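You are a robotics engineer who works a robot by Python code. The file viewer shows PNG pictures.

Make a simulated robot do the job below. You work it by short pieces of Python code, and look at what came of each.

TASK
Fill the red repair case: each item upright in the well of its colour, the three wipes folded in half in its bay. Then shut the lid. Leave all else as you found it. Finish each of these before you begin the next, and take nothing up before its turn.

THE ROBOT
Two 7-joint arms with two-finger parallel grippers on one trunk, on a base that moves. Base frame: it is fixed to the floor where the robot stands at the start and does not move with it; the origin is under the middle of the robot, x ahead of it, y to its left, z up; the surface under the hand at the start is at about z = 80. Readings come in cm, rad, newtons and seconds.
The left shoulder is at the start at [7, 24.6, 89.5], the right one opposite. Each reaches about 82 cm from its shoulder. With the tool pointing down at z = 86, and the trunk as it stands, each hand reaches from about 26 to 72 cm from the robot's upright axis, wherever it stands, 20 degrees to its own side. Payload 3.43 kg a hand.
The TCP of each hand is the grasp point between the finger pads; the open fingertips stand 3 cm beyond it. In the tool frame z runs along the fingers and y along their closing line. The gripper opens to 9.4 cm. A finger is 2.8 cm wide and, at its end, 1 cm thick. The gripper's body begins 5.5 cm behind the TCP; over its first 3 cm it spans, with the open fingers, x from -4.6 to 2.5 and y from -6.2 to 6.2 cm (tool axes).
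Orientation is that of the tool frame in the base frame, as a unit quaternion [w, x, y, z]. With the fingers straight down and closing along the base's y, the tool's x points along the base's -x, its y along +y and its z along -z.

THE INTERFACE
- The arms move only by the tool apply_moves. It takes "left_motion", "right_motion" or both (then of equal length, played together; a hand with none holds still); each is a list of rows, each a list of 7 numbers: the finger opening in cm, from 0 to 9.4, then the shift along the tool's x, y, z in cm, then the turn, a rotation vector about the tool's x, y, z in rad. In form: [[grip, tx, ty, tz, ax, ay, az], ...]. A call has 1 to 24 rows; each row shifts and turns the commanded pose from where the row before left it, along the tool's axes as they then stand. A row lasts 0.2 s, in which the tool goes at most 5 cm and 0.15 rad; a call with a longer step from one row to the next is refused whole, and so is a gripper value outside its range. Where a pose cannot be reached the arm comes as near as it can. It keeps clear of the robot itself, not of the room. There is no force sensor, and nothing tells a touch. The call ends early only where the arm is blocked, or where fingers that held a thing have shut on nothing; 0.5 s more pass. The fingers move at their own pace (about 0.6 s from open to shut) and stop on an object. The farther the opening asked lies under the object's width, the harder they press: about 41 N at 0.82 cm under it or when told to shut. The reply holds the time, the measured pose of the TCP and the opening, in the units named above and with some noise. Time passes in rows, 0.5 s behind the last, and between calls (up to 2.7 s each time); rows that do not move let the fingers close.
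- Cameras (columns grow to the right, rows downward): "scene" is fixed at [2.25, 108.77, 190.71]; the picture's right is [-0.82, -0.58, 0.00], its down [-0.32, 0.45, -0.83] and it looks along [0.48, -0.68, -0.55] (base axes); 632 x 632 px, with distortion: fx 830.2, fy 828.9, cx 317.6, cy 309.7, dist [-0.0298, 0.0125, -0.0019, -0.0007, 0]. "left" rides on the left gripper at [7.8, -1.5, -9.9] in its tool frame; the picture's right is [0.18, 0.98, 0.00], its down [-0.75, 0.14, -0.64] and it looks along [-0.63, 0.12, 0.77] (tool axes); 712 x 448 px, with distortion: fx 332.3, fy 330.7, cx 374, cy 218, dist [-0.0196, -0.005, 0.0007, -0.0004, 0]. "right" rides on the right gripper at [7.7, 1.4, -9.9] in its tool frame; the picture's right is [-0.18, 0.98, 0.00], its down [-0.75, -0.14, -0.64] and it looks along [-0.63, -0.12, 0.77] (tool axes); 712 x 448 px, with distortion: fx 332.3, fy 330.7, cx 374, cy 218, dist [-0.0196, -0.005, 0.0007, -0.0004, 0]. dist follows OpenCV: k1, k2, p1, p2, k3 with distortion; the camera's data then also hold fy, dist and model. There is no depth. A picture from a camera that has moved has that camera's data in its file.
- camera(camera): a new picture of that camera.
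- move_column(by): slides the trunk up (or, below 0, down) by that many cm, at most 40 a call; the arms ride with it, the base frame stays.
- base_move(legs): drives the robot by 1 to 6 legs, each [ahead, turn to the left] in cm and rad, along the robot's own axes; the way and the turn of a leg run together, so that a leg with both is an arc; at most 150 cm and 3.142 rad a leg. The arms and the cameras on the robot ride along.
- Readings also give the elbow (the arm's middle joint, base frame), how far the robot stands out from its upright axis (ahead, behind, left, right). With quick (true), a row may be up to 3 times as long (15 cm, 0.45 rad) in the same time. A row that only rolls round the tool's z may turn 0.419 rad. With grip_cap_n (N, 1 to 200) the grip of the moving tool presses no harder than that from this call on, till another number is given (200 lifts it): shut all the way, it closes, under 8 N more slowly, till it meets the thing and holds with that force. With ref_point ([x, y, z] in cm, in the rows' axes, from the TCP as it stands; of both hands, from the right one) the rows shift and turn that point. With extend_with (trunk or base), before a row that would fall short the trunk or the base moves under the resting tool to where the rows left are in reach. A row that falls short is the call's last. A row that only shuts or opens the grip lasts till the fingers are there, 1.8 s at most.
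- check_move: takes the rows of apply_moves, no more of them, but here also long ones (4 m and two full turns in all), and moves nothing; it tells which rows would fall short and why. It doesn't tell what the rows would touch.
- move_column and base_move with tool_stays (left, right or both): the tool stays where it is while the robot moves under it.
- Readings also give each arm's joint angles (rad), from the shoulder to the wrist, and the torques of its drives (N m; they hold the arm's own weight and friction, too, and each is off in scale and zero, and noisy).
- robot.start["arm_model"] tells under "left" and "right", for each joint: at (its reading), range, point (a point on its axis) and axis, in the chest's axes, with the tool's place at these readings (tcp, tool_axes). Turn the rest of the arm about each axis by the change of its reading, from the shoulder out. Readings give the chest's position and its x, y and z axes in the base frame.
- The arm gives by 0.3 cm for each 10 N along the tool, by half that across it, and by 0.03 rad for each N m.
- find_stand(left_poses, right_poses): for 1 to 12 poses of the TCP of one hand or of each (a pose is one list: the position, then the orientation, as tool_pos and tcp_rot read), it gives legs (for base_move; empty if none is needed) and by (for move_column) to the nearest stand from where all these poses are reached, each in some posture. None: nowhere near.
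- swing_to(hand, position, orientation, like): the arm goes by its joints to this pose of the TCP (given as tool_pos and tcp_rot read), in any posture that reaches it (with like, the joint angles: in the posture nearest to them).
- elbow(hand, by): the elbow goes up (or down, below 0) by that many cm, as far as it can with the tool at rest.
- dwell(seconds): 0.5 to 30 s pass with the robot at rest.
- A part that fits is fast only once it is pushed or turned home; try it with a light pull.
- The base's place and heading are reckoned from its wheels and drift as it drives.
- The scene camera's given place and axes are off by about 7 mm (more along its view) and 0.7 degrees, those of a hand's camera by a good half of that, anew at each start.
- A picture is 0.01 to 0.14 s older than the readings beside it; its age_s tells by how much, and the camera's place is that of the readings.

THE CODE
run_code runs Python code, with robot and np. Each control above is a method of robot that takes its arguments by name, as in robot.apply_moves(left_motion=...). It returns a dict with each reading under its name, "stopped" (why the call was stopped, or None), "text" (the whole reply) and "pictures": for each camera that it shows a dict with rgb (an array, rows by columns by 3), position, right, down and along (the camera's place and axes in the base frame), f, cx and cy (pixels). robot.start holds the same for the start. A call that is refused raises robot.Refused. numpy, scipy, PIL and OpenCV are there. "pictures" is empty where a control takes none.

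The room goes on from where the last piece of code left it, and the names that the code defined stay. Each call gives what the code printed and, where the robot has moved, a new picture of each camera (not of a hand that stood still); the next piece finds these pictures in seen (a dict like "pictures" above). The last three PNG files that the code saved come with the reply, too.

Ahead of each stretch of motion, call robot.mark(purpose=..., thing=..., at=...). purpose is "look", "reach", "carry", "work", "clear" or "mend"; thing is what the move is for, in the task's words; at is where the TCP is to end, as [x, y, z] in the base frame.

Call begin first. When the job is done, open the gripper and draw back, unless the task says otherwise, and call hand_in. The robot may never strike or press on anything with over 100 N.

Request:
begin()

```text
The code runs in /workdir/runs/start0.
t: 0.0
left_tool_pos: [52.7, 26.7, 110.57]
left_tcp_rot: [0.0, 0.0, 1.0, 0.0]
left_gripper_width: 9.41
left_joint angles: [2.658, 0.068, 0.086, 0.686, 0.953, -2.599, 1.063]
left_joint torques: [11.38, -1.88, 1.15, -8.56, -0.17, 0.03, -0.04]
left_elbow: [23.1, 26.4, 113.7]
right_tool_pos: [55.73, -20.13, 109.07]
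right_tcp_rot: [0.0, 0.0, 1.0, 0.0]
right_gripper_width: 9.41
right_joint angles: [2.457, -0.016, 0.255, 0.419, 1.08, -2.808, 1.379]
right_joint torques: [16.2, 1.04, 0.31, -6.28, -0.14, 0.0, -0.08]
right_elbow: [27.5, -23.4, 110.2]
trunk travel left (down, up): [-47.5, 36.5]
robot x, y, heading: [-0.27, 0.23, 0.001]
stands out: [61.0, 27.0, 33.0, 31.0]
chest position: [0.01, -0.0, 89.53]
chest axes: [[1.0, 0.0, -0.0002], [0.0, 1.0, 0.0], [0.0002, 0.0, 1.0]]
at 0 s; pictures: scene, right, left
```

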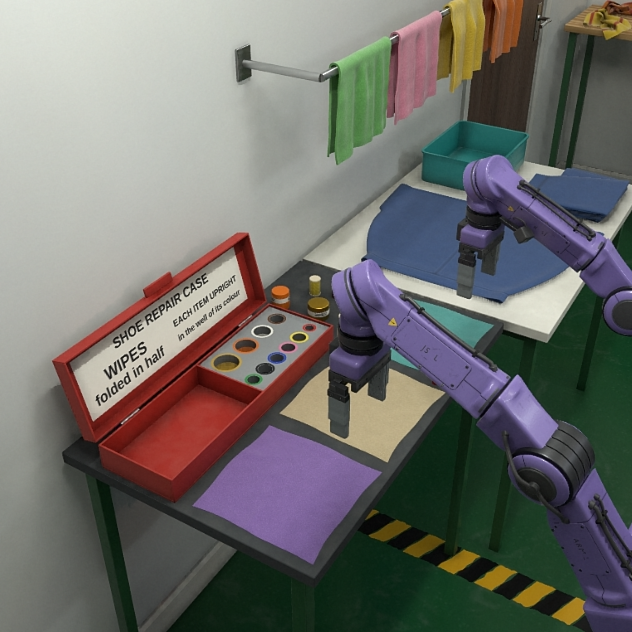

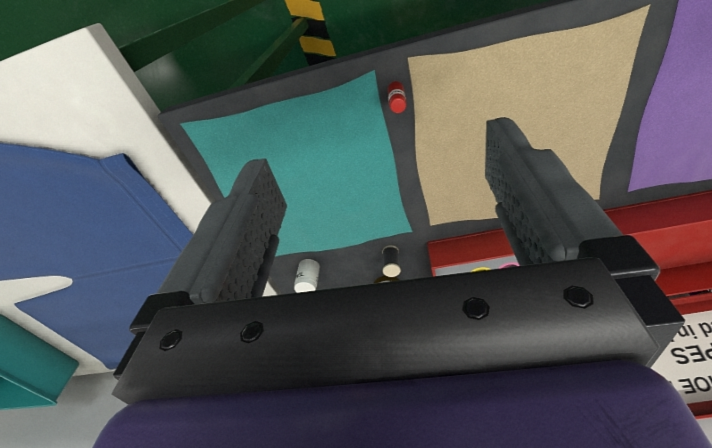

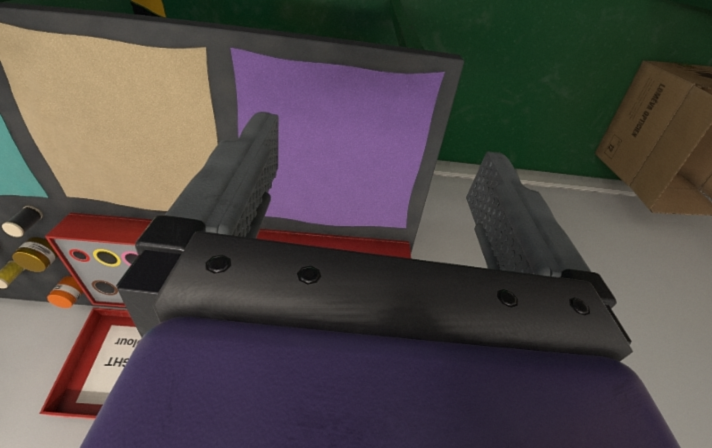

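```python
from PIL import Image
import cv2
S=robot.start
print(S.keys())
for k,v in S['pictures'].items():
    print(k,{a:(b if a!='rgb' else b.shape) for a,b in v.items()})
print(S['arm_model'])
def crop(p,box,sc,name):
    im=Image.fromarray(p['rgb'] if isinstance(p,dict) else p).crop(box)
    im=im.resize((int(im.width*sc),int(im.height*sc)),Image.LANCZOS)
    im.save(name)
crop(S['pictures']['scene'],(180,230,400,410),5,'a.png')
crop(S['pictures']['left'],(0,160,200,360),5,'b.png')
crop(S['pictures']['right'],(250,40,560,320),4,'c.png')
```

```text
dict_keys(['stopped', 'text', 't', 'left_tool_pos', 'left_tcp_rot', 'left_gripper_width', 'left_joint angles', 'left_joint torques', 'left_elbow', 'right_tool_pos', 'right_tcp_rot', 'right_gripper_width', 'right_joint angles', 'right_joint torques', 'right_elbow', 'trunk travel left (down, up)', 'robot x, y, heading', 'stands out', 'chest position', 'chest axes', 'pictures', 'arm_model'])
scene {'position': array([  2.25, 108.77, 190.71]), 'right': array([-0.8169, -0.5768,  0.    ]), 'down': array([-0.3182,  0.4507, -0.8341]), 'along': array([ 0.4811, -0.6813, -0.5517]), 'f': 830.2, 'cx': 317.6, 'cy': 309.7, 'fy': 828.9, 'dist': array([-0.0298,  0.0125, -0.0019, -0.0007,  0.    ]), 'model': 'radial', 'age_s': 0.028, 'rgb': (632, 632, 3)}
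right {'position': array([ 48.  , -18.73, 118.88]), 'right': array([ 0.184 ,  0.983 , -0.0012]), 'down': array([ 0.7536, -0.1403,  0.6422]), 'along': array([ 0.631 , -0.1191, -0.7665]), 'f': 332.3, 'cx': 374.0, 'cy': 218.0, 'fy': 330.7, 'dist': array([-0.0196, -0.005 ,  0.0007, -0.0004,  0.    ]), 'model': 'radial', 'age_s': 0.014, 'rgb': (448, 712, 3)}
left {'position': array([ 44.94,  25.22, 120.47]), 'right': array([-1.84e-01,  9.83e-01, -4.00e-04]), 'down': array([0.7531, 0.1412, 0.6426]), 'along': array([ 0.6317,  0.1179, -0.7662]), 'f': 332.3, 'cx': 374.0, 'cy': 218.0, 'fy': 330.7, 'dist': array([-0.0196, -0.005 ,  0.0007, -0.0004,  0.    ]), 'model': 'radial', 'age_s': 0.044, 'rgb': (448, 712, 3)}
{'left': {'at': [2.65744, 0.06894, 0.085, 0.68626, 0.95382, -2.59967, 1.06343], 'range': [[-1.15192, 2.96706], [-0.40143, 2.56563], [-2.56563, 2.56563], [0.03491, 2.51327], [-2.86234, 2.86234], [-2.86234, 2.86234], [-3.00197, 3.00197]], 'point': [[6.99, 17.7, 0.01], [6.99, 24.63, 0.01], [11.02, 25.22, 7.68], [23.05, 26.37, 24.22], [31.74, 26.69, 31.13], [52.65, 26.68, 40.06], [52.66, 26.68, 34.56]], 'axis': [[0.0, -1.0, 0.0], [-0.8851, 0.0, 0.4653], [-0.4642, -0.0688, -0.883], [0.0432, 0.994, -0.1002], [-0.9197, 0.0004, -0.3927], [-0.7573, -0.4207, 0.4995], [-0.0006, -0.0007, 1.0]], 'slides': [False, False, False, False, False, False, False], 'tcp': [52.66, 26.69, 21.06], 'tool_axes': [[-1.0, 0.0004, -0.0005], [0.0004, 1.0, 0.0007], [0.0006, 0.0007, -1.0]]}, 'right': {'at': [2.4576, -0.01658, 0.25499, 0.41836, 1.08053, -2.80893, 1.37968], 'range': [[-1.15192, 2.96706], [-0.40143, 2.56563], [-2.56563, 2.56563], [0.03491, 2.51327], [-2.86234, 2.86234], [-2.86234, 2.86234], [-3.00197, 3.00197]], 'point': [[6.99, -17.71, 0.01], [6.99, -24.63, 0.01], [12.47, -24.49, 6.74], [27.49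, -23.4, 20.62], [35.66, -22.81, 28.13], [55.69, -20.14, 38.56], [55.69, -20.14, 33.06]], 'axis': [[0.0, -1.0, 0.0], [0.7751, 0.0, -0.6318], [0.6317, 0.0165, 0.775], [-0.2056, 0.9675, 0.147], [0.8809, 0.1176, 0.4585], [0.8501, -0.1648, -0.5002], [0.0, -0.0003, -1.0]], 'slides': [False, False, False, False, False, False, False], 'tcp': [55.69, -20.14, 19.56], 'tool_axes': [[-1.0, 0.0002, 0.0], [0.0002, 1.0, -0.0003], [0.0, -0.0003, -1.0]]}}
at 0 s; pictures: a.png, b.png, c.png
```

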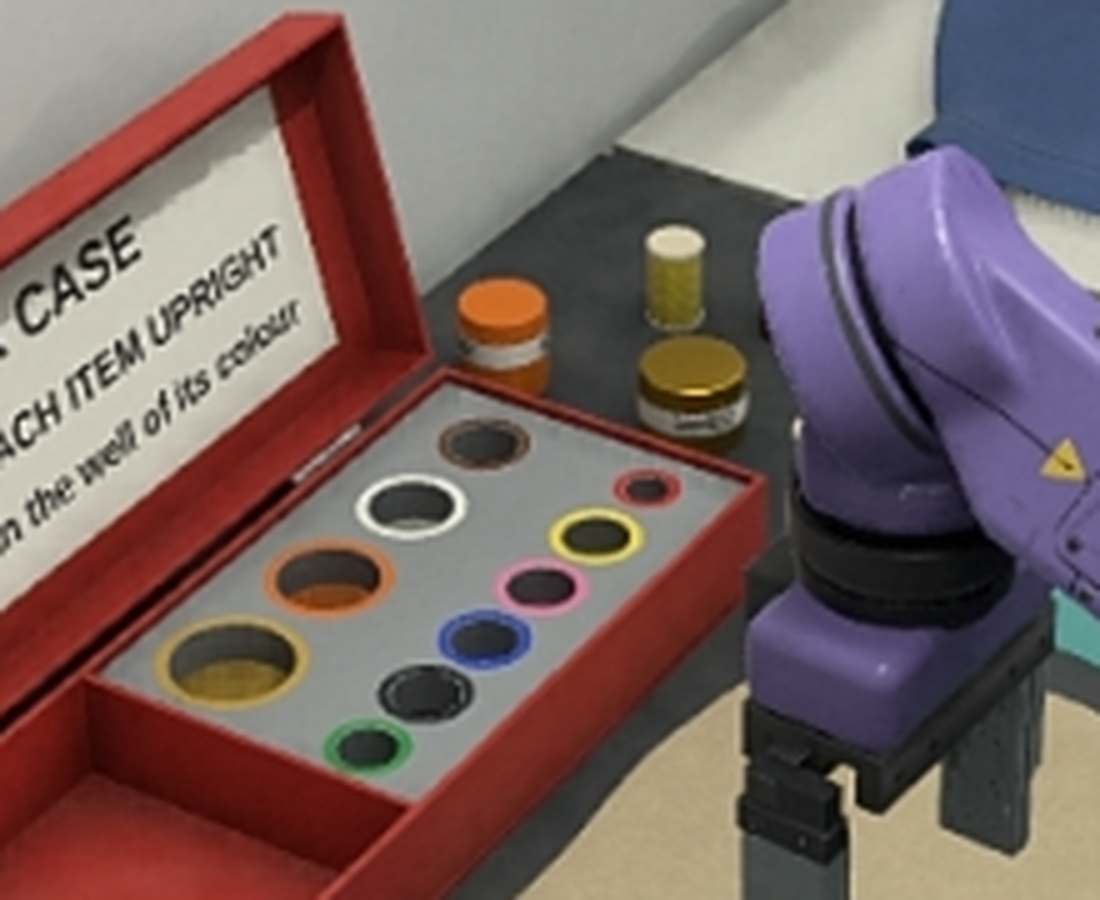

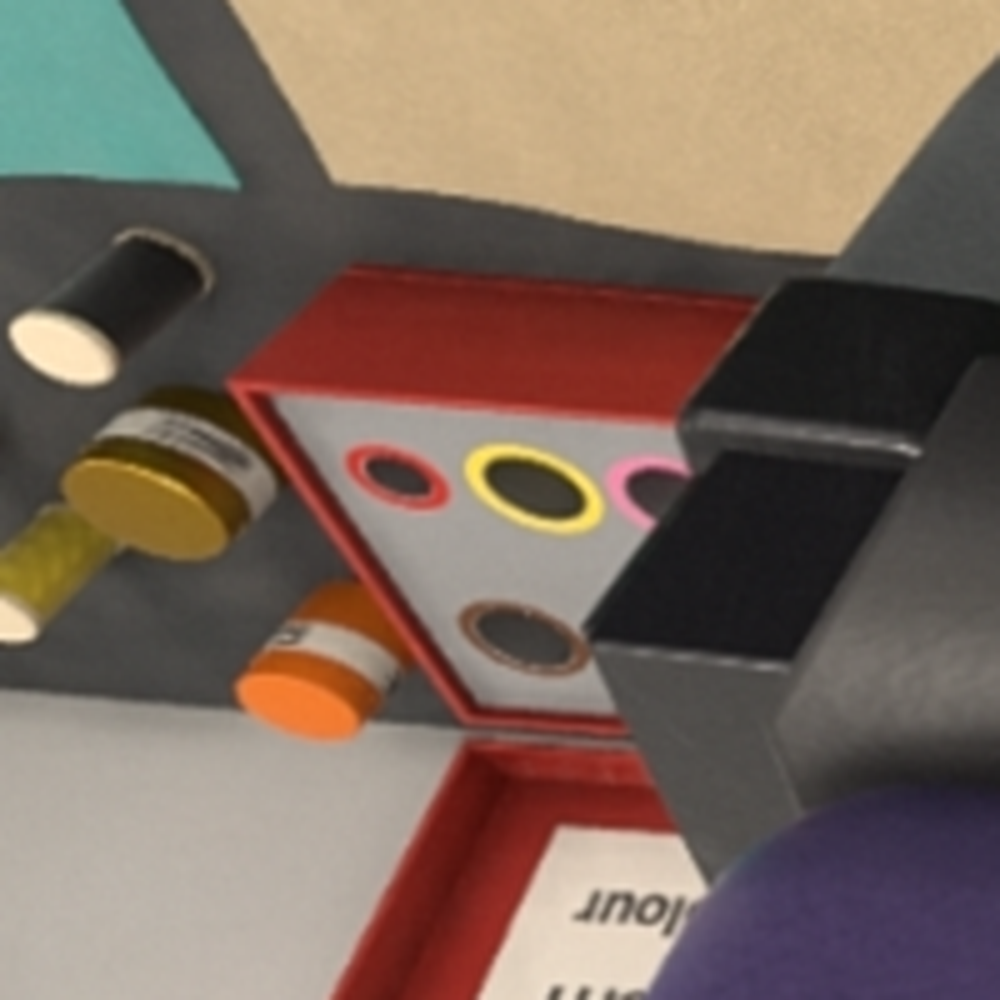

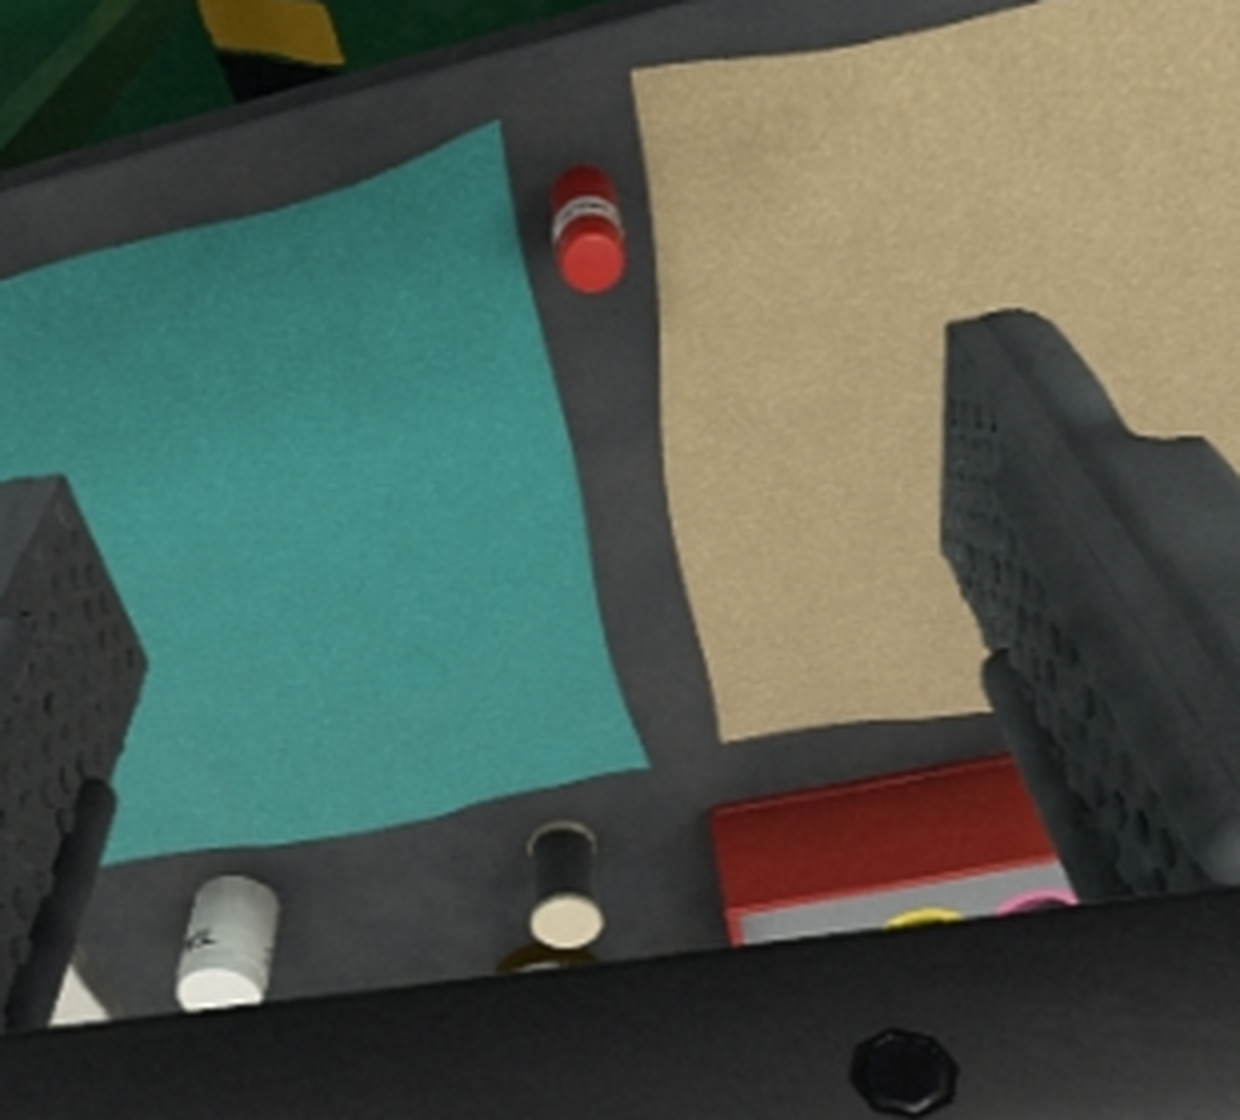

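```python
from scipy.spatial.transform import Rotation as Rot
np.set_printoptions(precision=2,suppress=True,linewidth=160)
def Kd(p):
    return np.array([[p['f'],0,p['cx']],[0,p.get('fy',p['f']),p['cy']],[0,0,1.]]),np.array(p['dist'],float)
def camR(p):
    R=np.array([p['right'],p['down'],p['along']],float).T
    u,s,vt=np.linalg.svd(R); return u@vt
def ray(p,uv):
    K,d=Kd(p)
    n=cv2.undistortPoints(np.array(uv,float).reshape(-1,1,2),K,d).reshape(-1,2)
    v=np.c_[n,np.ones(len(n))]@camR(p).T
    v/=np.linalg.norm(v,axis=1)[:,None]
    return v if np.ndim(uv)>1 else v[0]
def onz(p,uv,z):
    v=ray(p,uv); o=np.array(p['position'])
    t=(z-o[2])/v[...,2]
    return o+v*(t[...,None] if np.ndim(t) else t)
def proj(p,X):
    X=np.array(X,float); K,d=Kd(p)
    c=(X.reshape(-1,3)-p['position'])@camR(p)
    uv,_=cv2.projectPoints(c,np.zeros(3),np.zeros(3),K,d)
    uv=uv.reshape(-1,2)
    return uv if X.ndim>1 else uv[0]
def tri(*obs):
    A=np.zeros((3,3));b=np.zeros(3);L=[]
    for p,uv in obs:
        v=ray(p,uv);o=np.array(p['position']);M=np.eye(3)-np.outer(v,v);A+=M;b+=M@o;L.append((M,o))
    X=np.linalg.solve(A,b)
    return X,[round(float(np.linalg.norm(M@(X-o))),2) for M,o in L]
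def avgpic(cam,n=6):
    ps=[robot.camera(camera=cam)['pictures'][cam] for i in range(n)]
    p=dict(ps[-1]); p['rgb']=np.mean([q['rgb'].astype(float) for q in ps],0).round().astype(np.uint8)
    p['position']=np.mean([q['position'] for q in ps],0)
    for k in('right','down','along'): p[k]=np.mean([q[k] for q in ps],0)
    return p
P0={c:avgpic(c) for c in ('scene','left','right')}
sc,l0,r0=P0['scene'],P0['left'],P0['right']
print('beige corner near-right',tri((r0,(408,57.5)),(l0,(0,25))))
print('beige near-left',tri((r0,(650,4)),(l0,(206,47)),(sc,(387,462))))
print('beige far-right',tri((r0,(430.5,225.5)),(l0,(66,196.5))))
print('teal far-left',tri((r0,(412,231.5)),(l0,(48,197.5))))
print('purple near-right',tri((l0,(231,48)),(sc,(381,472))))
print('purple near-left',tri((l0,(445,72)),(sc,(313,564))))
print('purple far-left',tri((l0,(406,227)),(sc,(193,505))))
print('case corner top front right',tri((l0,(46,236.5)),(sc,(333,325.5)),(r0,(432,267.5))))
print('black spool top',tri((l0,(12.6,229.5)),(r0,(391.7,270.4))))
print('orange top',tri((l0,(60,301)),(sc,(280.6,290.5))))
print('gold top',tri((l0,(28.6,261.5)),(sc,(318.6,303))))
print('yellow well',tri((l0,(106.6,257.7)),(sc,(299.4,337.4))))
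print('red well',tri((l0,(79.6,255.4)),(sc,(309.4,327.7))))
print('brown well',tri((l0,(105,287.6)),(sc,(277,318.7))))
crop(sc,(40,220,520,600),2.6,'a.png')
```

```text
beige corner near-right (array([ 59.03, -16.77,  77.41]), [0.2, 0.2])
beige near-left (array([57.3 ,  7.97, 80.17]), [0.21, 0.48, 0.49])
beige far-right (array([ 83.29, -16.39,  79.61]), [0.14, 0.14])
teal far-left (array([ 84.03, -19.39,  79.61]), [0.14, 0.14])
purple near-right (array([56.3 , 11.82, 81.86]), [0.13, 0.13])
purple near-left (array([54.84, 35.36, 80.63]), [0.15, 0.15])
purple far-left (array([79.79, 36.93, 80.07]), [0.47, 0.47])
case corner top front right (array([ 86.96, -17.21,  85.38]), [0.47, 0.6, 0.14])
black spool top (array([ 87.93, -23.42,  83.74]), [0.17, 0.17])
orange top (array([108.31, -25.46,  82.81]), [0.47, 0.47])
gold top (array([ 98.93, -28.21,  81.3 ]), [0.43, 0.43])
yellow well (array([ 91.54, -10.6 ,  84.23]), [0.49, 0.49])
red well (array([ 92.36, -15.42,  83.78]), [0.5, 0.5])
brown well (array([100.28, -13.76,  84.04]), [0.51, 0.51])
at 0 s; pictures: a.png
```

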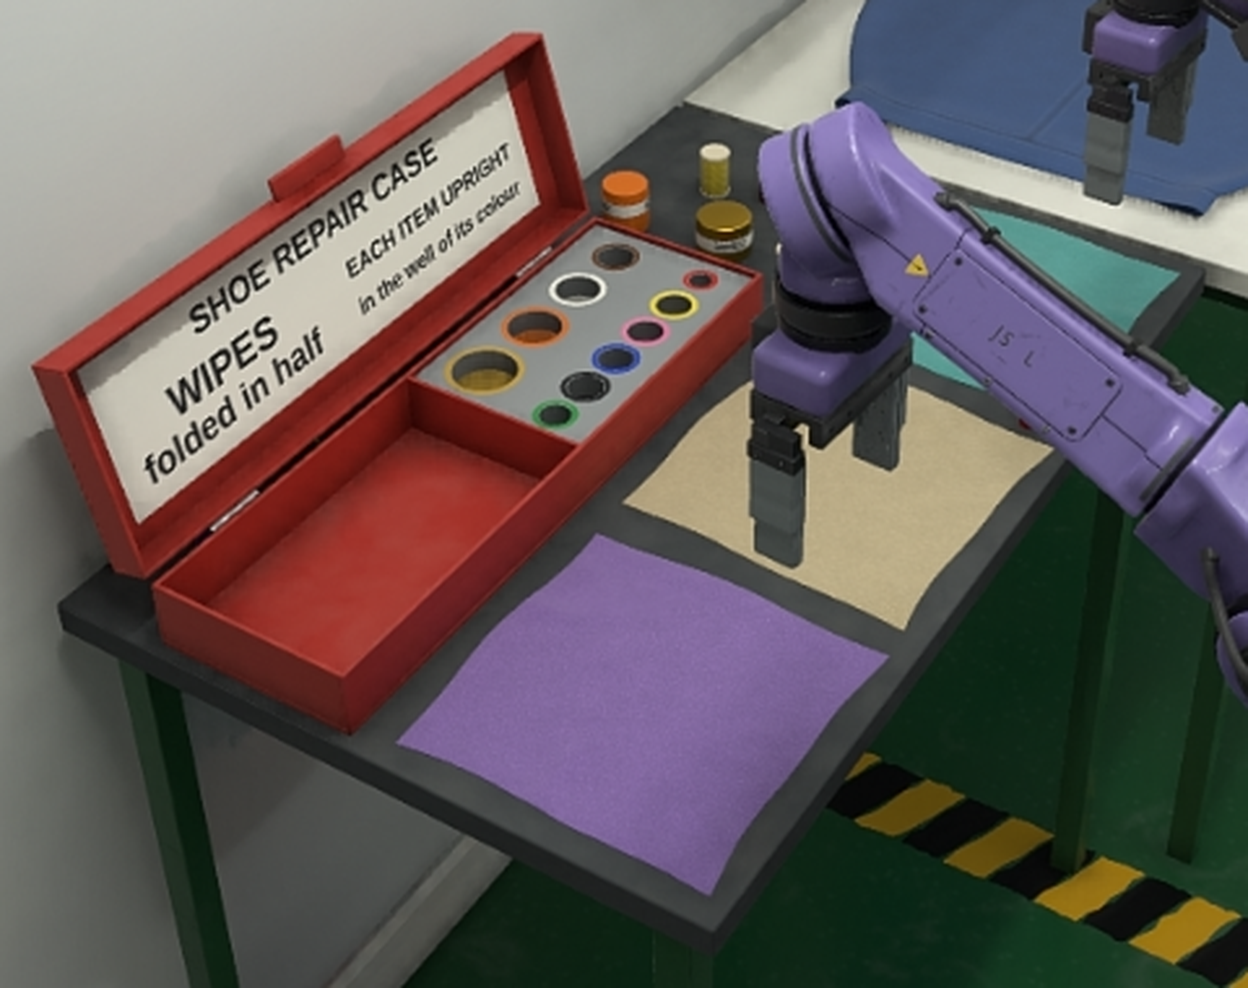

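```python
def topview(p,z,xr,yr,s=10,grid=5):
    xs=np.arange(xr[1],xr[0],-1/s); ys=np.arange(yr[1],yr[0],-1/s)
    Y,X=np.meshgrid(ys,xs)
    Pw=np.c_[X.ravel(),Y.ravel(),np.full(X.size,z)]
    c=(Pw-p['position'])@camR(p)
    K,d=Kd(p)
    zc=np.maximum(c[:,2],1e-3)
    x=c[:,0]/zc;y=c[:,1]/zc;r2=x*x+y*y
    rad=1+d[0]*r2+d[1]*r2*r2
    u=K[0,0]*(x*rad+2*d[2]*x*y+d[3]*(r2+2*x*x))+K[0,2]
    v=K[1,1]*(y*rad+d[2]*(r2+2*y*y)+2*d[3]*x*y)+K[1,2]
    bad=(r2>3)|(c[:,2]<=0); u[bad]=-9
    im=cv2.remap(p['rgb'],u.reshape(X.shape).astype(np.float32),v.reshape(X.shape).astype(np.float32),cv2.INTER_CUBIC)
    im=np.ascontiguousarray(im)
    if grid:
        ov=im.copy()
        for gx in np.arange(np.ceil(xr[0]/grid)*grid,xr[1],grid):
            r=int(round((xr[1]-gx)*s)); cv2.line(ov,(0,r),(im.shape[1],r),(255,255,255),1); cv2.putText(im,'%g'%gx,(2,r-2),0,0.45,(0,255,255),1); cv2.putText(ov,'%g'%gx,(2,r-2),0,0.45,(0,255,255),1)
        for gy in np.arange(np.ceil(yr[0]/grid)*grid,yr[1],grid):
            cc=int(round((yr[1]-gy)*s)); cv2.line(ov,(cc,0),(cc,im.shape[0]),(255,255,255),1); cv2.putText(im,'%g'%gy,(cc+2,12),0,0.45,(0,255,255),1); cv2.putText(ov,'%g'%gy,(cc+2,12),0,0.45,(0,255,255),1)
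        im=cv2.addWeighted(im,0.7,ov,0.3,0)
    return im
def save(im,n): Image.fromarray(im).save(n)
save(topview(sc,80,(45,120),(-55,48),11),'a.png')
save(topview(l0,80,(45,120),(-55,48),11),'b.png')
save(topview(r0,80,(45,120),(-55,48),11),'c.png')
q=[0,0,1,0]
print(robot.find_stand(right_poses=[[105,-25,86]+q,[100,-32,86]+q,[62,-18,86]+q,[99,5,90]+q,[90,5,90]+q,[90,-40,86]+q]))
```

```text
{'stopped': None, 'text': 'legs: [[37.5, 0.0], [0.0, 1.571]]\nby: 10.0', 'legs': [[37.5, 0.0], [0.0, 1.571]], 'by': 10.0, 'pictures': {}}
at 0 s; pictures: scene, a.png, b.png, c.png
```

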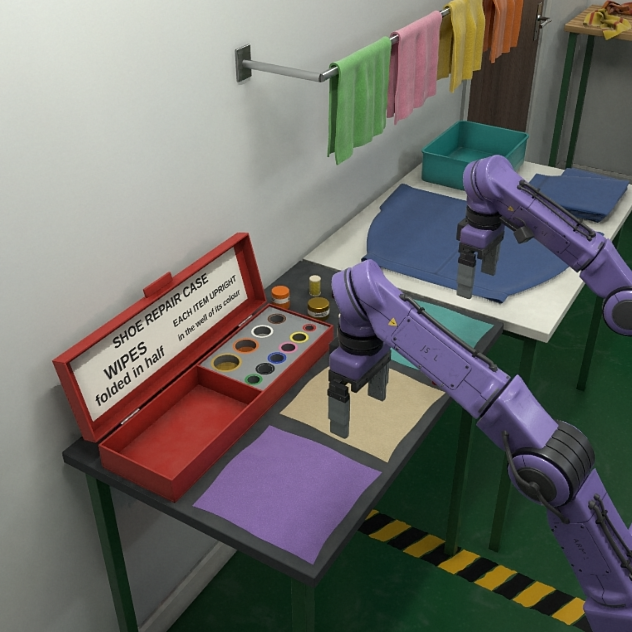

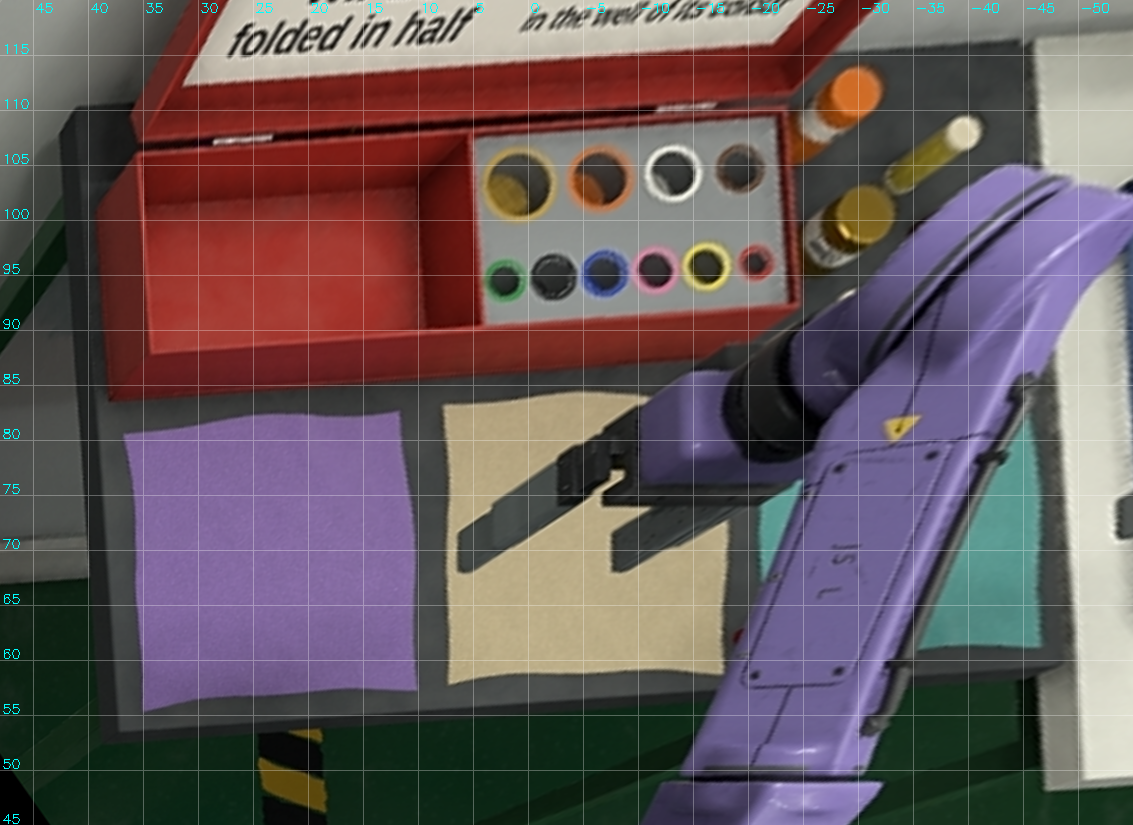

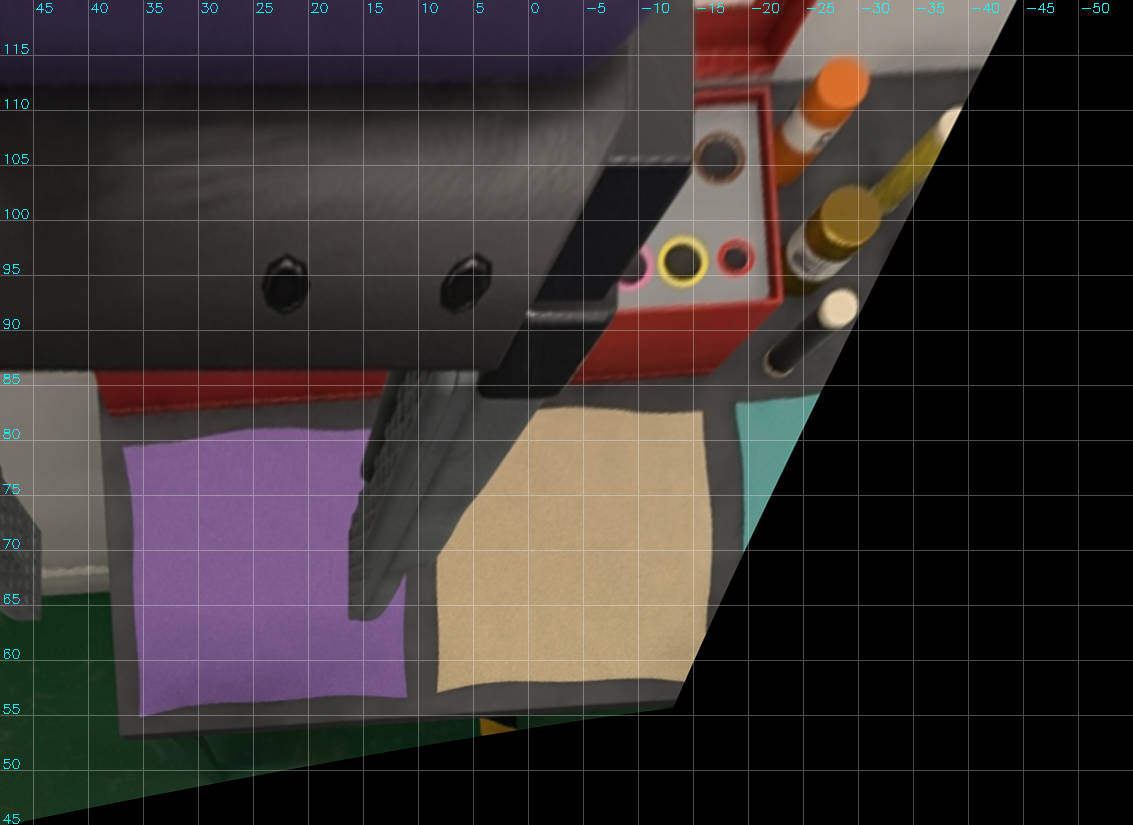

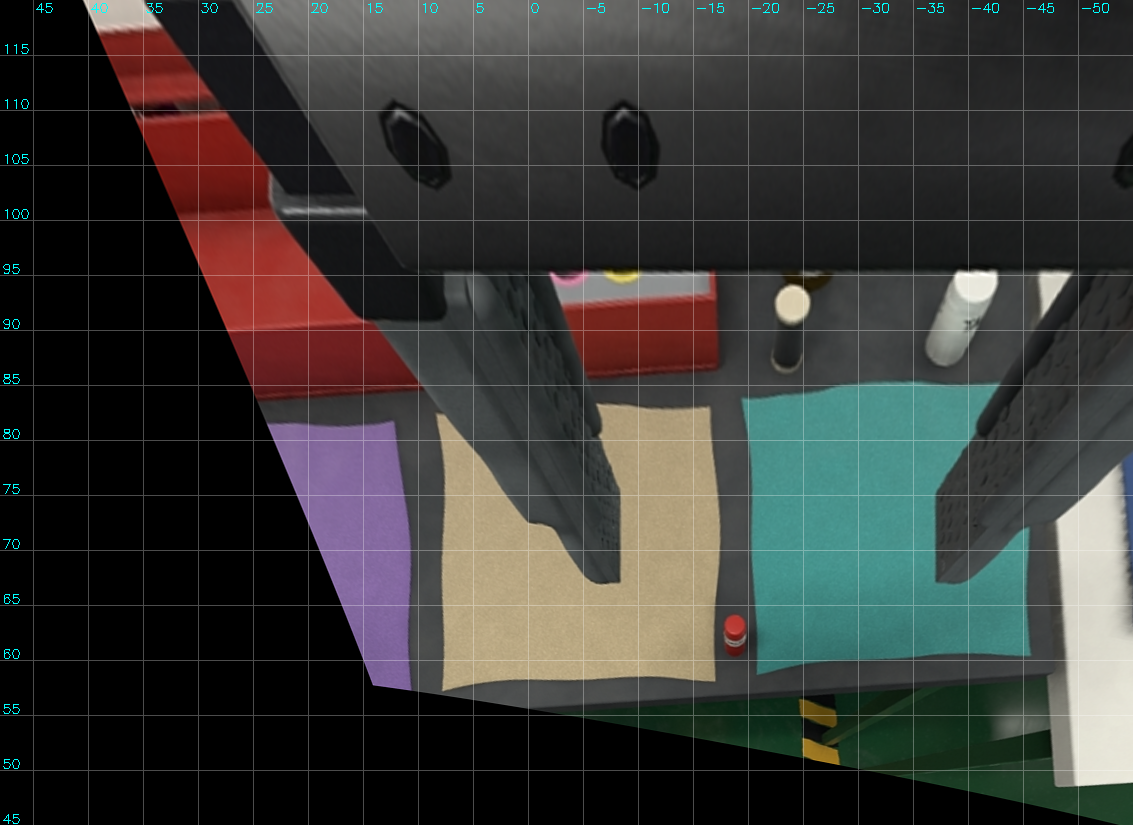

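```python
from scipy.optimize import least_squares
AM=S['arm_model']
def fk(h,q):
    m=AM[h]; R=np.eye(3); t=np.zeros(3); pts=[]
    for i in range(7):
        a=np.array(m['axis'][i]);a=a/np.linalg.norm(a);p=np.array(m['point'][i])
        pts.append(R@p+t)
        Ri=Rot.from_rotvec(a*(q[i]-m['at'][i])).as_matrix()
        t=R@(p-Ri@p)+t; R=R@Ri
    return R@np.array(m['tcp'])+t, R@np.array(m['tool_axes']).T, pts
def ik(h,p,R,q0=None,w=0.02):
    m=AM[h]; lo,hi=np.array(m['range']).T
    q0=np.clip(np.array(m['at'] if q0 is None else q0),lo+0.03,hi-0.03)
    def f(q):
        a,b,_=fk(h,q)
        return np.r_[a-p,20*Rot.from_matrix(b@R.T).as_rotvec(),w*(q-q0)]
    s=least_squares(f,q0,bounds=(lo+0.02,hi-0.02),max_nfev=60)
    return s.x,np.linalg.norm(s.fun[:6])
def Rz(a): return Rot.from_euler('z',a,degrees=True).as_matrix()
def Ry(a): return Rot.from_euler('y',a,degrees=True).as_matrix()
def Rx(a): return Rot.from_euler('x',a,degrees=True).as_matrix()
RD=np.diag([-1.,1,-1])
def ori(yaw=0,tilt=0):  # tilt>0: fingers point away along yaw heading
    return Rz(yaw)@Ry(-tilt)@RD
def reach(h,base,p,R,q0=None):
    bx,by,hd,cz=base
    pc=Rz(-hd)@(np.array(p,float)-[bx,by,cz]); Rc=Rz(-hd)@R
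    q,e=ik(h,pc,Rc,q0)
    _,_,pts=fk(h,q)
    return q,e,Rz(hd)@pts[3]+[bx,by,cz],np.linalg.norm(pts[5]-pts[1])
for h in('left','right'):
    _,_,pts=fk(h,AM[h]['at']); print(h,[round(np.linalg.norm(pts[i+1]-pts[i]),1) for i in range(6)],np.linalg.norm(pts[3]-pts[1]),np.linalg.norm(pts[5]-pts[3]))
    q=np.array(AM[h]['at']); 
    for a in (0.035,0.2,0.4,0.6,1.0,1.5,2.0,2.5):
        q[3]=a; _,_,pts=fk(h,q); print(a,round(np.linalg.norm(pts[5]-pts[1]),1),end=' | ')
    print()
print(ori(0,20)[:,2])
for X in ([30,0,0],[30,0,60],[30,0,80],[30,0,100],[45,0,20],[55,0,0]): print(X,proj(sc,X))
crop(sc,(280,380,632,632),3,'a.png')
crop(r0,(0,0,420,200),3,'b.png')
crop(r0,(370,70,425,125),14,'c.png')
```

```text
left [np.float64(6.9), np.float64(8.7), np.float64(20.5), np.float64(11.1), np.float64(22.7), np.float64(5.5)] 29.104558062269216 33.57322891829143
0.035 62.5 | 0.2 62.7 | 0.4 62.3 | 0.6 61.4 | 1.0 57.6 | 1.5 49.8 | 2.0 38.9 | 2.5 25.7 | 
right [np.float64(6.9), np.float64(8.7), np.float64(20.5), np.float64(11.1), np.float64(22.7), np.float64(5.5)] 29.09527453041129 33.58141152483022
0.035 62.5 | 0.2 62.7 | 0.4 62.3 | 0.6 61.4 | 1.0 57.6 | 1.5 49.8 | 2.0 38.9 | 2.5 25.7 | 
[ 0.34  0.   -0.94]
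[30, 0, 0] [488.27 740.04]
[30, 0, 60] [524.71 573.6 ]
[30, 0, 80] [540.42 501.03]
[30, 0, 100] [558.57 416.47]
[45, 0, 20] [438.89 656.91]
[55, 0, 0] [396.56 684.07]
at 0 s; pictures: a.png, b.png, c.png
```

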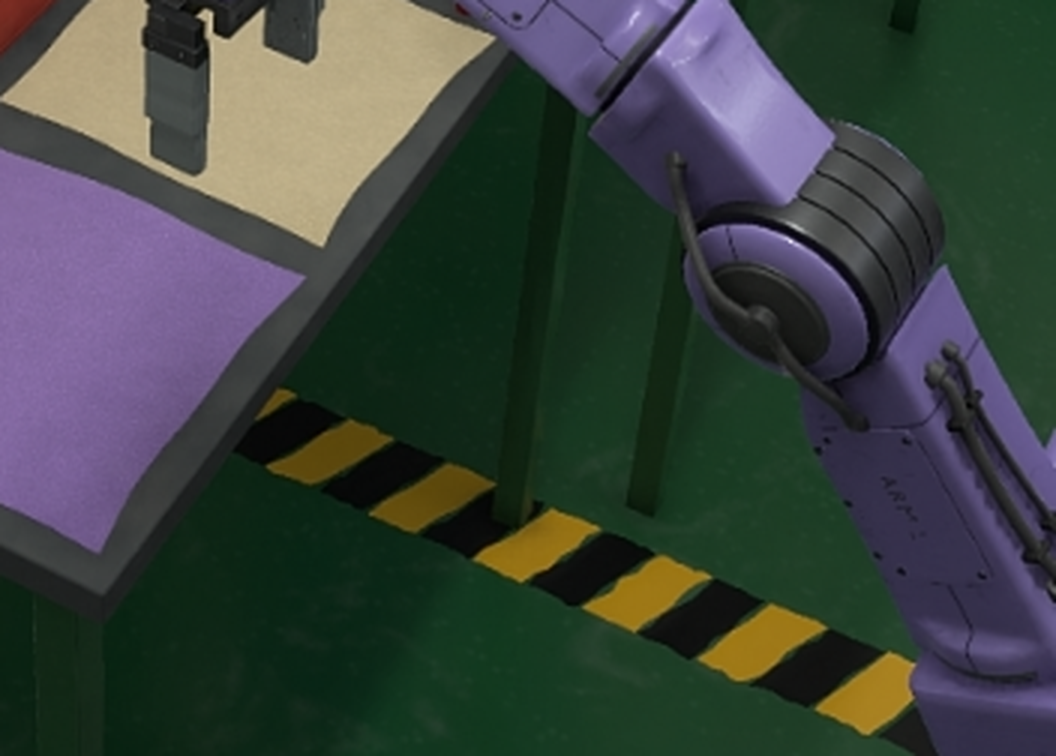

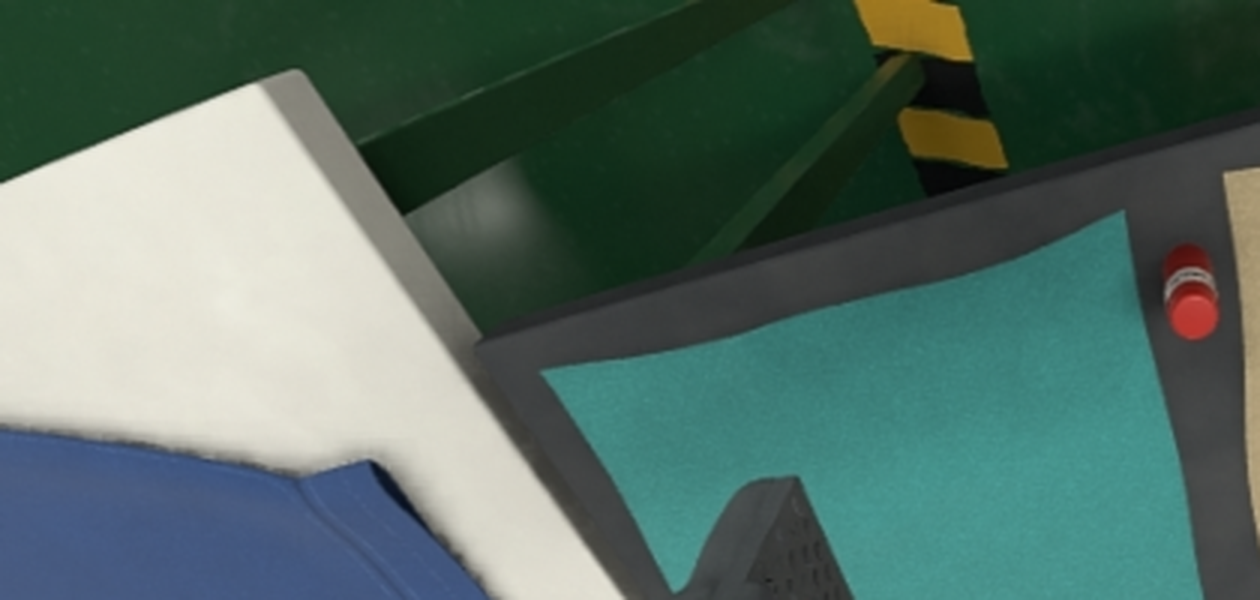

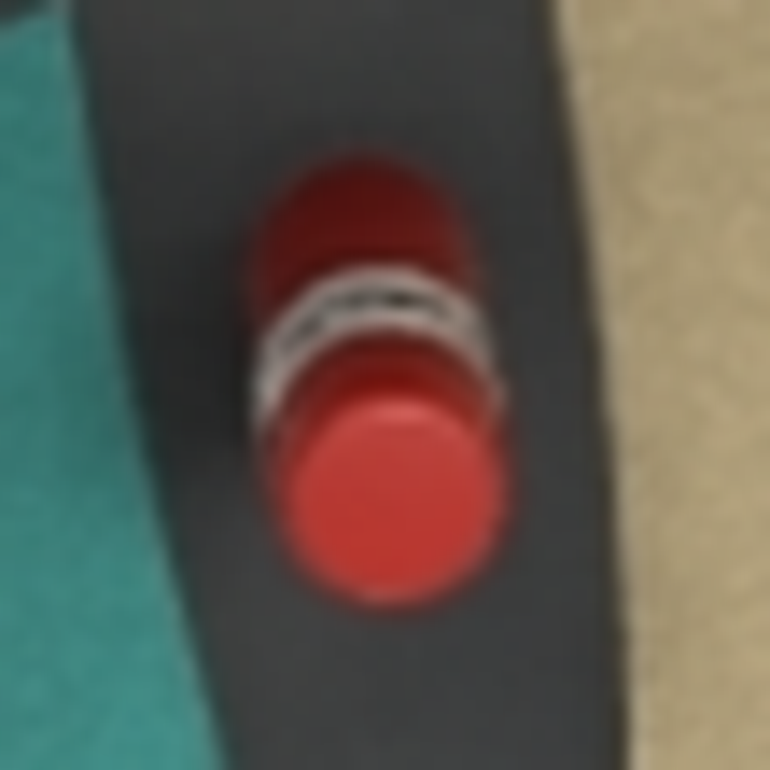

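```python
from scipy.spatial.transform import Slerp
def q2R(q): return Rot.from_quat([q[1],q[2],q[3],q[0]]).as_matrix()
def R2q(R):
    x,y,z,w=Rot.from_matrix(R).as_quat(); return [float(w),float(x),float(y),float(z)]
ST=dict(S); CMD={}; GR={'left':9.4,'right':9.4}
def upd(r):
    for k,v in r.items():
        if k!='pictures': ST[k]=v
def pose(h): return np.array(ST[h+'_tool_pos'],float),q2R(ST[h+'_tcp_rot'])
def show(hs=('left','right')):
    for h in hs:
        p,R=pose(h)
        print(h,p,'z-axis',R[:,2].round(3),'y-axis',R[:,1].round(3),'w',ST[h+'_gripper_width'],'q',np.array(ST[h+'_joint angles']),'elb',ST[h+'_elbow'])
    print('t',ST['t'],'stopped',ST['stopped'],'chest',ST['chest position'],'base',ST['robot x, y, heading'],'out',ST['stands out'])
def curve(h,wps,step=4.0,astep=0.12,blend=4.0,n=None,start=None,ease=True):
    """wps: list of (pos,R,grip). Corners are rounded; returns list of absolute (pos,R,grip)"""
    p0,R0=start if start is not None else pose(h)
    Ps=[np.array(p0,float)]+[np.array(w[0],float) for w in wps]
    Rs=[R0]; Gs=[]
    for w in wps:
        Rs.append(Rs[-1] if w[1] is None else w[1]); Gs.append((Gs[-1] if Gs else GR[h]) if w[2] is None else w[2])
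    m=len(wps); u=np.linspace(0,m,200*m+1)
    Pd=np.array([np.interp(u,np.arange(m+1),[p[i] for p in Ps]) for i in range(3)]).T
    for k in range(1,m):
        la=np.linalg.norm(Ps[k]-Ps[k-1]);lb=np.linalg.norm(Ps[k+1]-Ps[k])
        if la<1e-6 or lb<1e-6: continue
        fa=min(blend/la,0.5);fb=min(blend/lb,0.5)
        A=Ps[k]+(Ps[k-1]-Ps[k])*fa;B=Ps[k]+(Ps[k+1]-Ps[k])*fb
        idx=np.where((u>=k-fa)&(u<=k+fb))[0]
        if len(idx)<3: continue
        s=np.where(u[idx]<k,0.5*(u[idx]-(k-fa))/fa,0.5+0.5*(u[idx]-k)/fb)[:,None]
        Pd[idx]=(1-s)**2*A+2*s*(1-s)*Ps[k]+s*s*B
    sl=Slerp(np.arange(m+1),Rot.from_matrix(Rs)); Rd=sl(u)
    da=(Rd[1:]*Rd[:-1].inv()).magnitude(); dp=np.linalg.norm(np.diff(Pd,axis=0),axis=1)
    c=np.r_[0,np.cumsum(np.maximum(np.maximum(dp/step,da/astep),1e-9))]
    if n is None: n=max(1,int(np.ceil(c[-1]+(1.0 if ease and c[-1]>1 else 0))))
    w=np.ones(n)
    if ease and n>=3: w[0]=0.6;w[-1]=0.45
    s=np.cumsum(w)/w.sum()*c[-1]; uu=np.clip(np.interp(s,c,u),0,m); uu[-1]=m
    out=[]
    for x in uu:
        k=min(max(int(np.ceil(x-1e-9))-1,0),m-1)
        out.append((np.array([np.interp(x,u,Pd[:,i]) for i in range(3)]),sl(x).as_matrix(),Gs[k]))
    return out
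def torows(h,seq,start=None):
    p,R=start if start is not None else pose(h); rows=[]
    for P,Q,g in seq:
        rows.append([float(g)]+[float(x) for x in R.T@(P-p)]+[float(x) for x in Rot.from_matrix(R.T@Q).as_rotvec()])
        p,R=P,Q
    return rows
PICS=[]
def play(left=None,right=None,check=False,**kw):
    seqs={h:s for h,s in(('left',left),('right',right)) if s}
    n=max(len(s) for s in seqs.values())
    for h in seqs: seqs[h]=list(seqs[h])+[seqs[h][-1]]*(n-len(seqs[h]))
    if check:
        r=robot.check_move(**{h+'_motion':torows(h,s[:24]) for h,s in seqs.items()}); print(r['text']); return r
    for i in range(0,n,24):
        r=robot.apply_moves(**{h+'_motion':torows(h,s[i:i+24]) for h,s in seqs.items()},**kw); upd(r)
        for h,s in seqs.items():
            e=s[i:i+24][-1]; GR[h]=e[2]; CMD[h]=e
            p,R=pose(h); print(h,'err',p-e[0],np.degrees(Rot.from_matrix(R@e[1].T).as_rotvec()),'w',ST[h+'_gripper_width'])
        if r['stopped']: print('STOPPED',r['text']); break
    return r
def snap(cam,n=5):
    p=avgpic(cam,n)
    if cam!='scene': p['tool']=pose(cam); p['w']=ST[cam+'_gripper_width']
    p['cam']=cam; p['chest']=ST['chest position']; PICS.append(p); return p
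for c in('left','right'): P0[c]['tool']=pose(c); P0[c]['cam']=c
T={'orange':(104,-23,86),'yel':(103,-33,86),'white':(88.5,-38,86),'black':(87.5,-23.5,86),'gold':(95.5,-25,85),'goldw':(98.8,5.5,89),'goldw hi':(98.8,5.5,95),'blackw':(90.5,2.5,89),'redw':(91.7,-15,89)}
for base in[(27,0,25,103),(30,0,15,103),(30,0,25,103),(35,0,4,103)]:
    for tilt in(0,15):
        print(base,tilt,[(k,)+tuple(round(float(x),1) for x in (lambda o:(o[1],o[3]))(reach('right',base,v,ori(4,tilt)))) for k,v in T.items()])
print(onz(r0,(396.1,80.7),80),[onz(r0,(398.2,105.9),z) for z in (85,85.5,86)])
```

```text
(27, 0, 25, 103) 0 [('orange', 0.0, 60.4), ('yel', 0.0, 60.8), ('white', 0.0, 48.5), ('black', 0.0, 44.0), ('gold', 0.0, 52.1), ('goldw', 0.0, 60.6), ('goldw hi', 0.0, 61.4), ('blackw', 0.0, 51.9), ('redw', 0.0, 48.4)]
(27, 0, 25, 103) 15 [('orange', 0.0, 55.5), ('yel', 0.0, 56.1), ('white', 0.0, 44.2), ('black', 0.0, 39.1), ('gold', 0.0, 47.2), ('goldw', 0.0, 56.0), ('goldw hi', 0.0, 56.8), ('blackw', 0.0, 47.3), ('redw', 0.0, 43.5)]
(30, 0, 15, 103) 0 [('orange', 0.0, 60.9), ('yel', 0.0, 60.9), ('white', 0.0, 48.2), ('black', 0.0, 44.4), ('gold', 0.0, 52.5), ('goldw', 0.0, 62.3), ('goldw hi', 0.3, 62.7), ('blackw', 0.0, 53.6), ('redw', 0.0, 49.3)]
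(30, 0, 15, 103) 15 [('orange', 0.0, 56.0), ('yel', 0.0, 56.1), ('white', 0.0, 43.7), ('black', 0.0, 39.5), ('gold', 0.0, 47.6), ('goldw', 0.0, 57.7), ('goldw hi', 0.0, 58.5), ('blackw', 0.0, 49.0), ('redw', 0.0, 44.4)]
(30, 0, 25, 103) 0 [('orange', 0.0, 57.4), ('yel', 0.0, 57.9), ('white', 0.0, 45.8), ('black', 0.0, 41.0), ('gold', 0.0, 49.1), ('goldw', 0.0, 57.9), ('goldw hi', 0.0, 58.7), ('blackw', 0.0, 49.2), ('redw', 0.0, 45.4)]
(30, 0, 25, 103) 15 [('orange', 0.0, 52.5), ('yel', 0.0, 53.2), ('white', 0.0, 41.5), ('black', 0.0, 36.2), ('gold', 0.0, 44.3), ('goldw', 0.0, 53.3), ('goldw hi', 0.0, 54.1), ('blackw', 0.0, 44.6), ('redw', 0.0, 40.5)]
(35, 0, 4, 103) 0 [('orange', 0.0, 60.4), ('yel', 0.0, 60.0), ('white', 0.0, 47.0), ('black', 0.0, 43.9), ('gold', 0.0, 51.8), ('goldw', 0.0, 62.7), ('goldw hi', 0.6, 62.7), ('blackw', 0.0, 54.1), ('redw', 0.0, 49.1)]
(35, 0, 4, 103) 15 [('orange', 0.0, 55.4), ('yel', 0.0, 55.2), ('white', 0.0, 42.4), ('black', 0.0, 38.9), ('gold', 0.0, 46.9), ('goldw', 0.0, 58.3), ('goldw hi', 0.0, 59.0), ('blackw', 0.0, 49.6), ('redw', 0.0, 44.2)]
[ 60.37 -18.54  80.  ] [array([ 61.35, -18.71,  85.  ]), array([ 61.16, -18.71,  85.5 ]), array([ 60.96, -18.71,  86.  ])]
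at 0 s; pictures: none, as the robot has not moved
```

```python
robot.mark(purpose='reach',thing='red item',at=[61.3,-18.7,86.3])
r=play(right=curve('right',[((61.3,-18.7,92),ori(0,0),4.2)]))
show(['right'])
r1=snap('right')
crop(r1,(250,60,500,300),4,'a.png')
```

```text
right err [ 0.   -0.04  0.  ] [0.   0.11 0.  ] w 4.22
right [ 61.3  -18.74  92.  ] z-axis [-0.  0. -1.] y-axis [0. 1. 0.] w 4.22 q [ 2.44 -0.05  0.12  0.91  0.55 -1.85  0.71] elb [28.0, -22.79, 109.6]
t 1.9 stopped None chest [0.01, -0.0, 89.53] base [-0.27, 0.23, 0.001] out [67.0, 27.0, 33.0, 31.0]
at 2 s; pictures: scene, right, a.png
```

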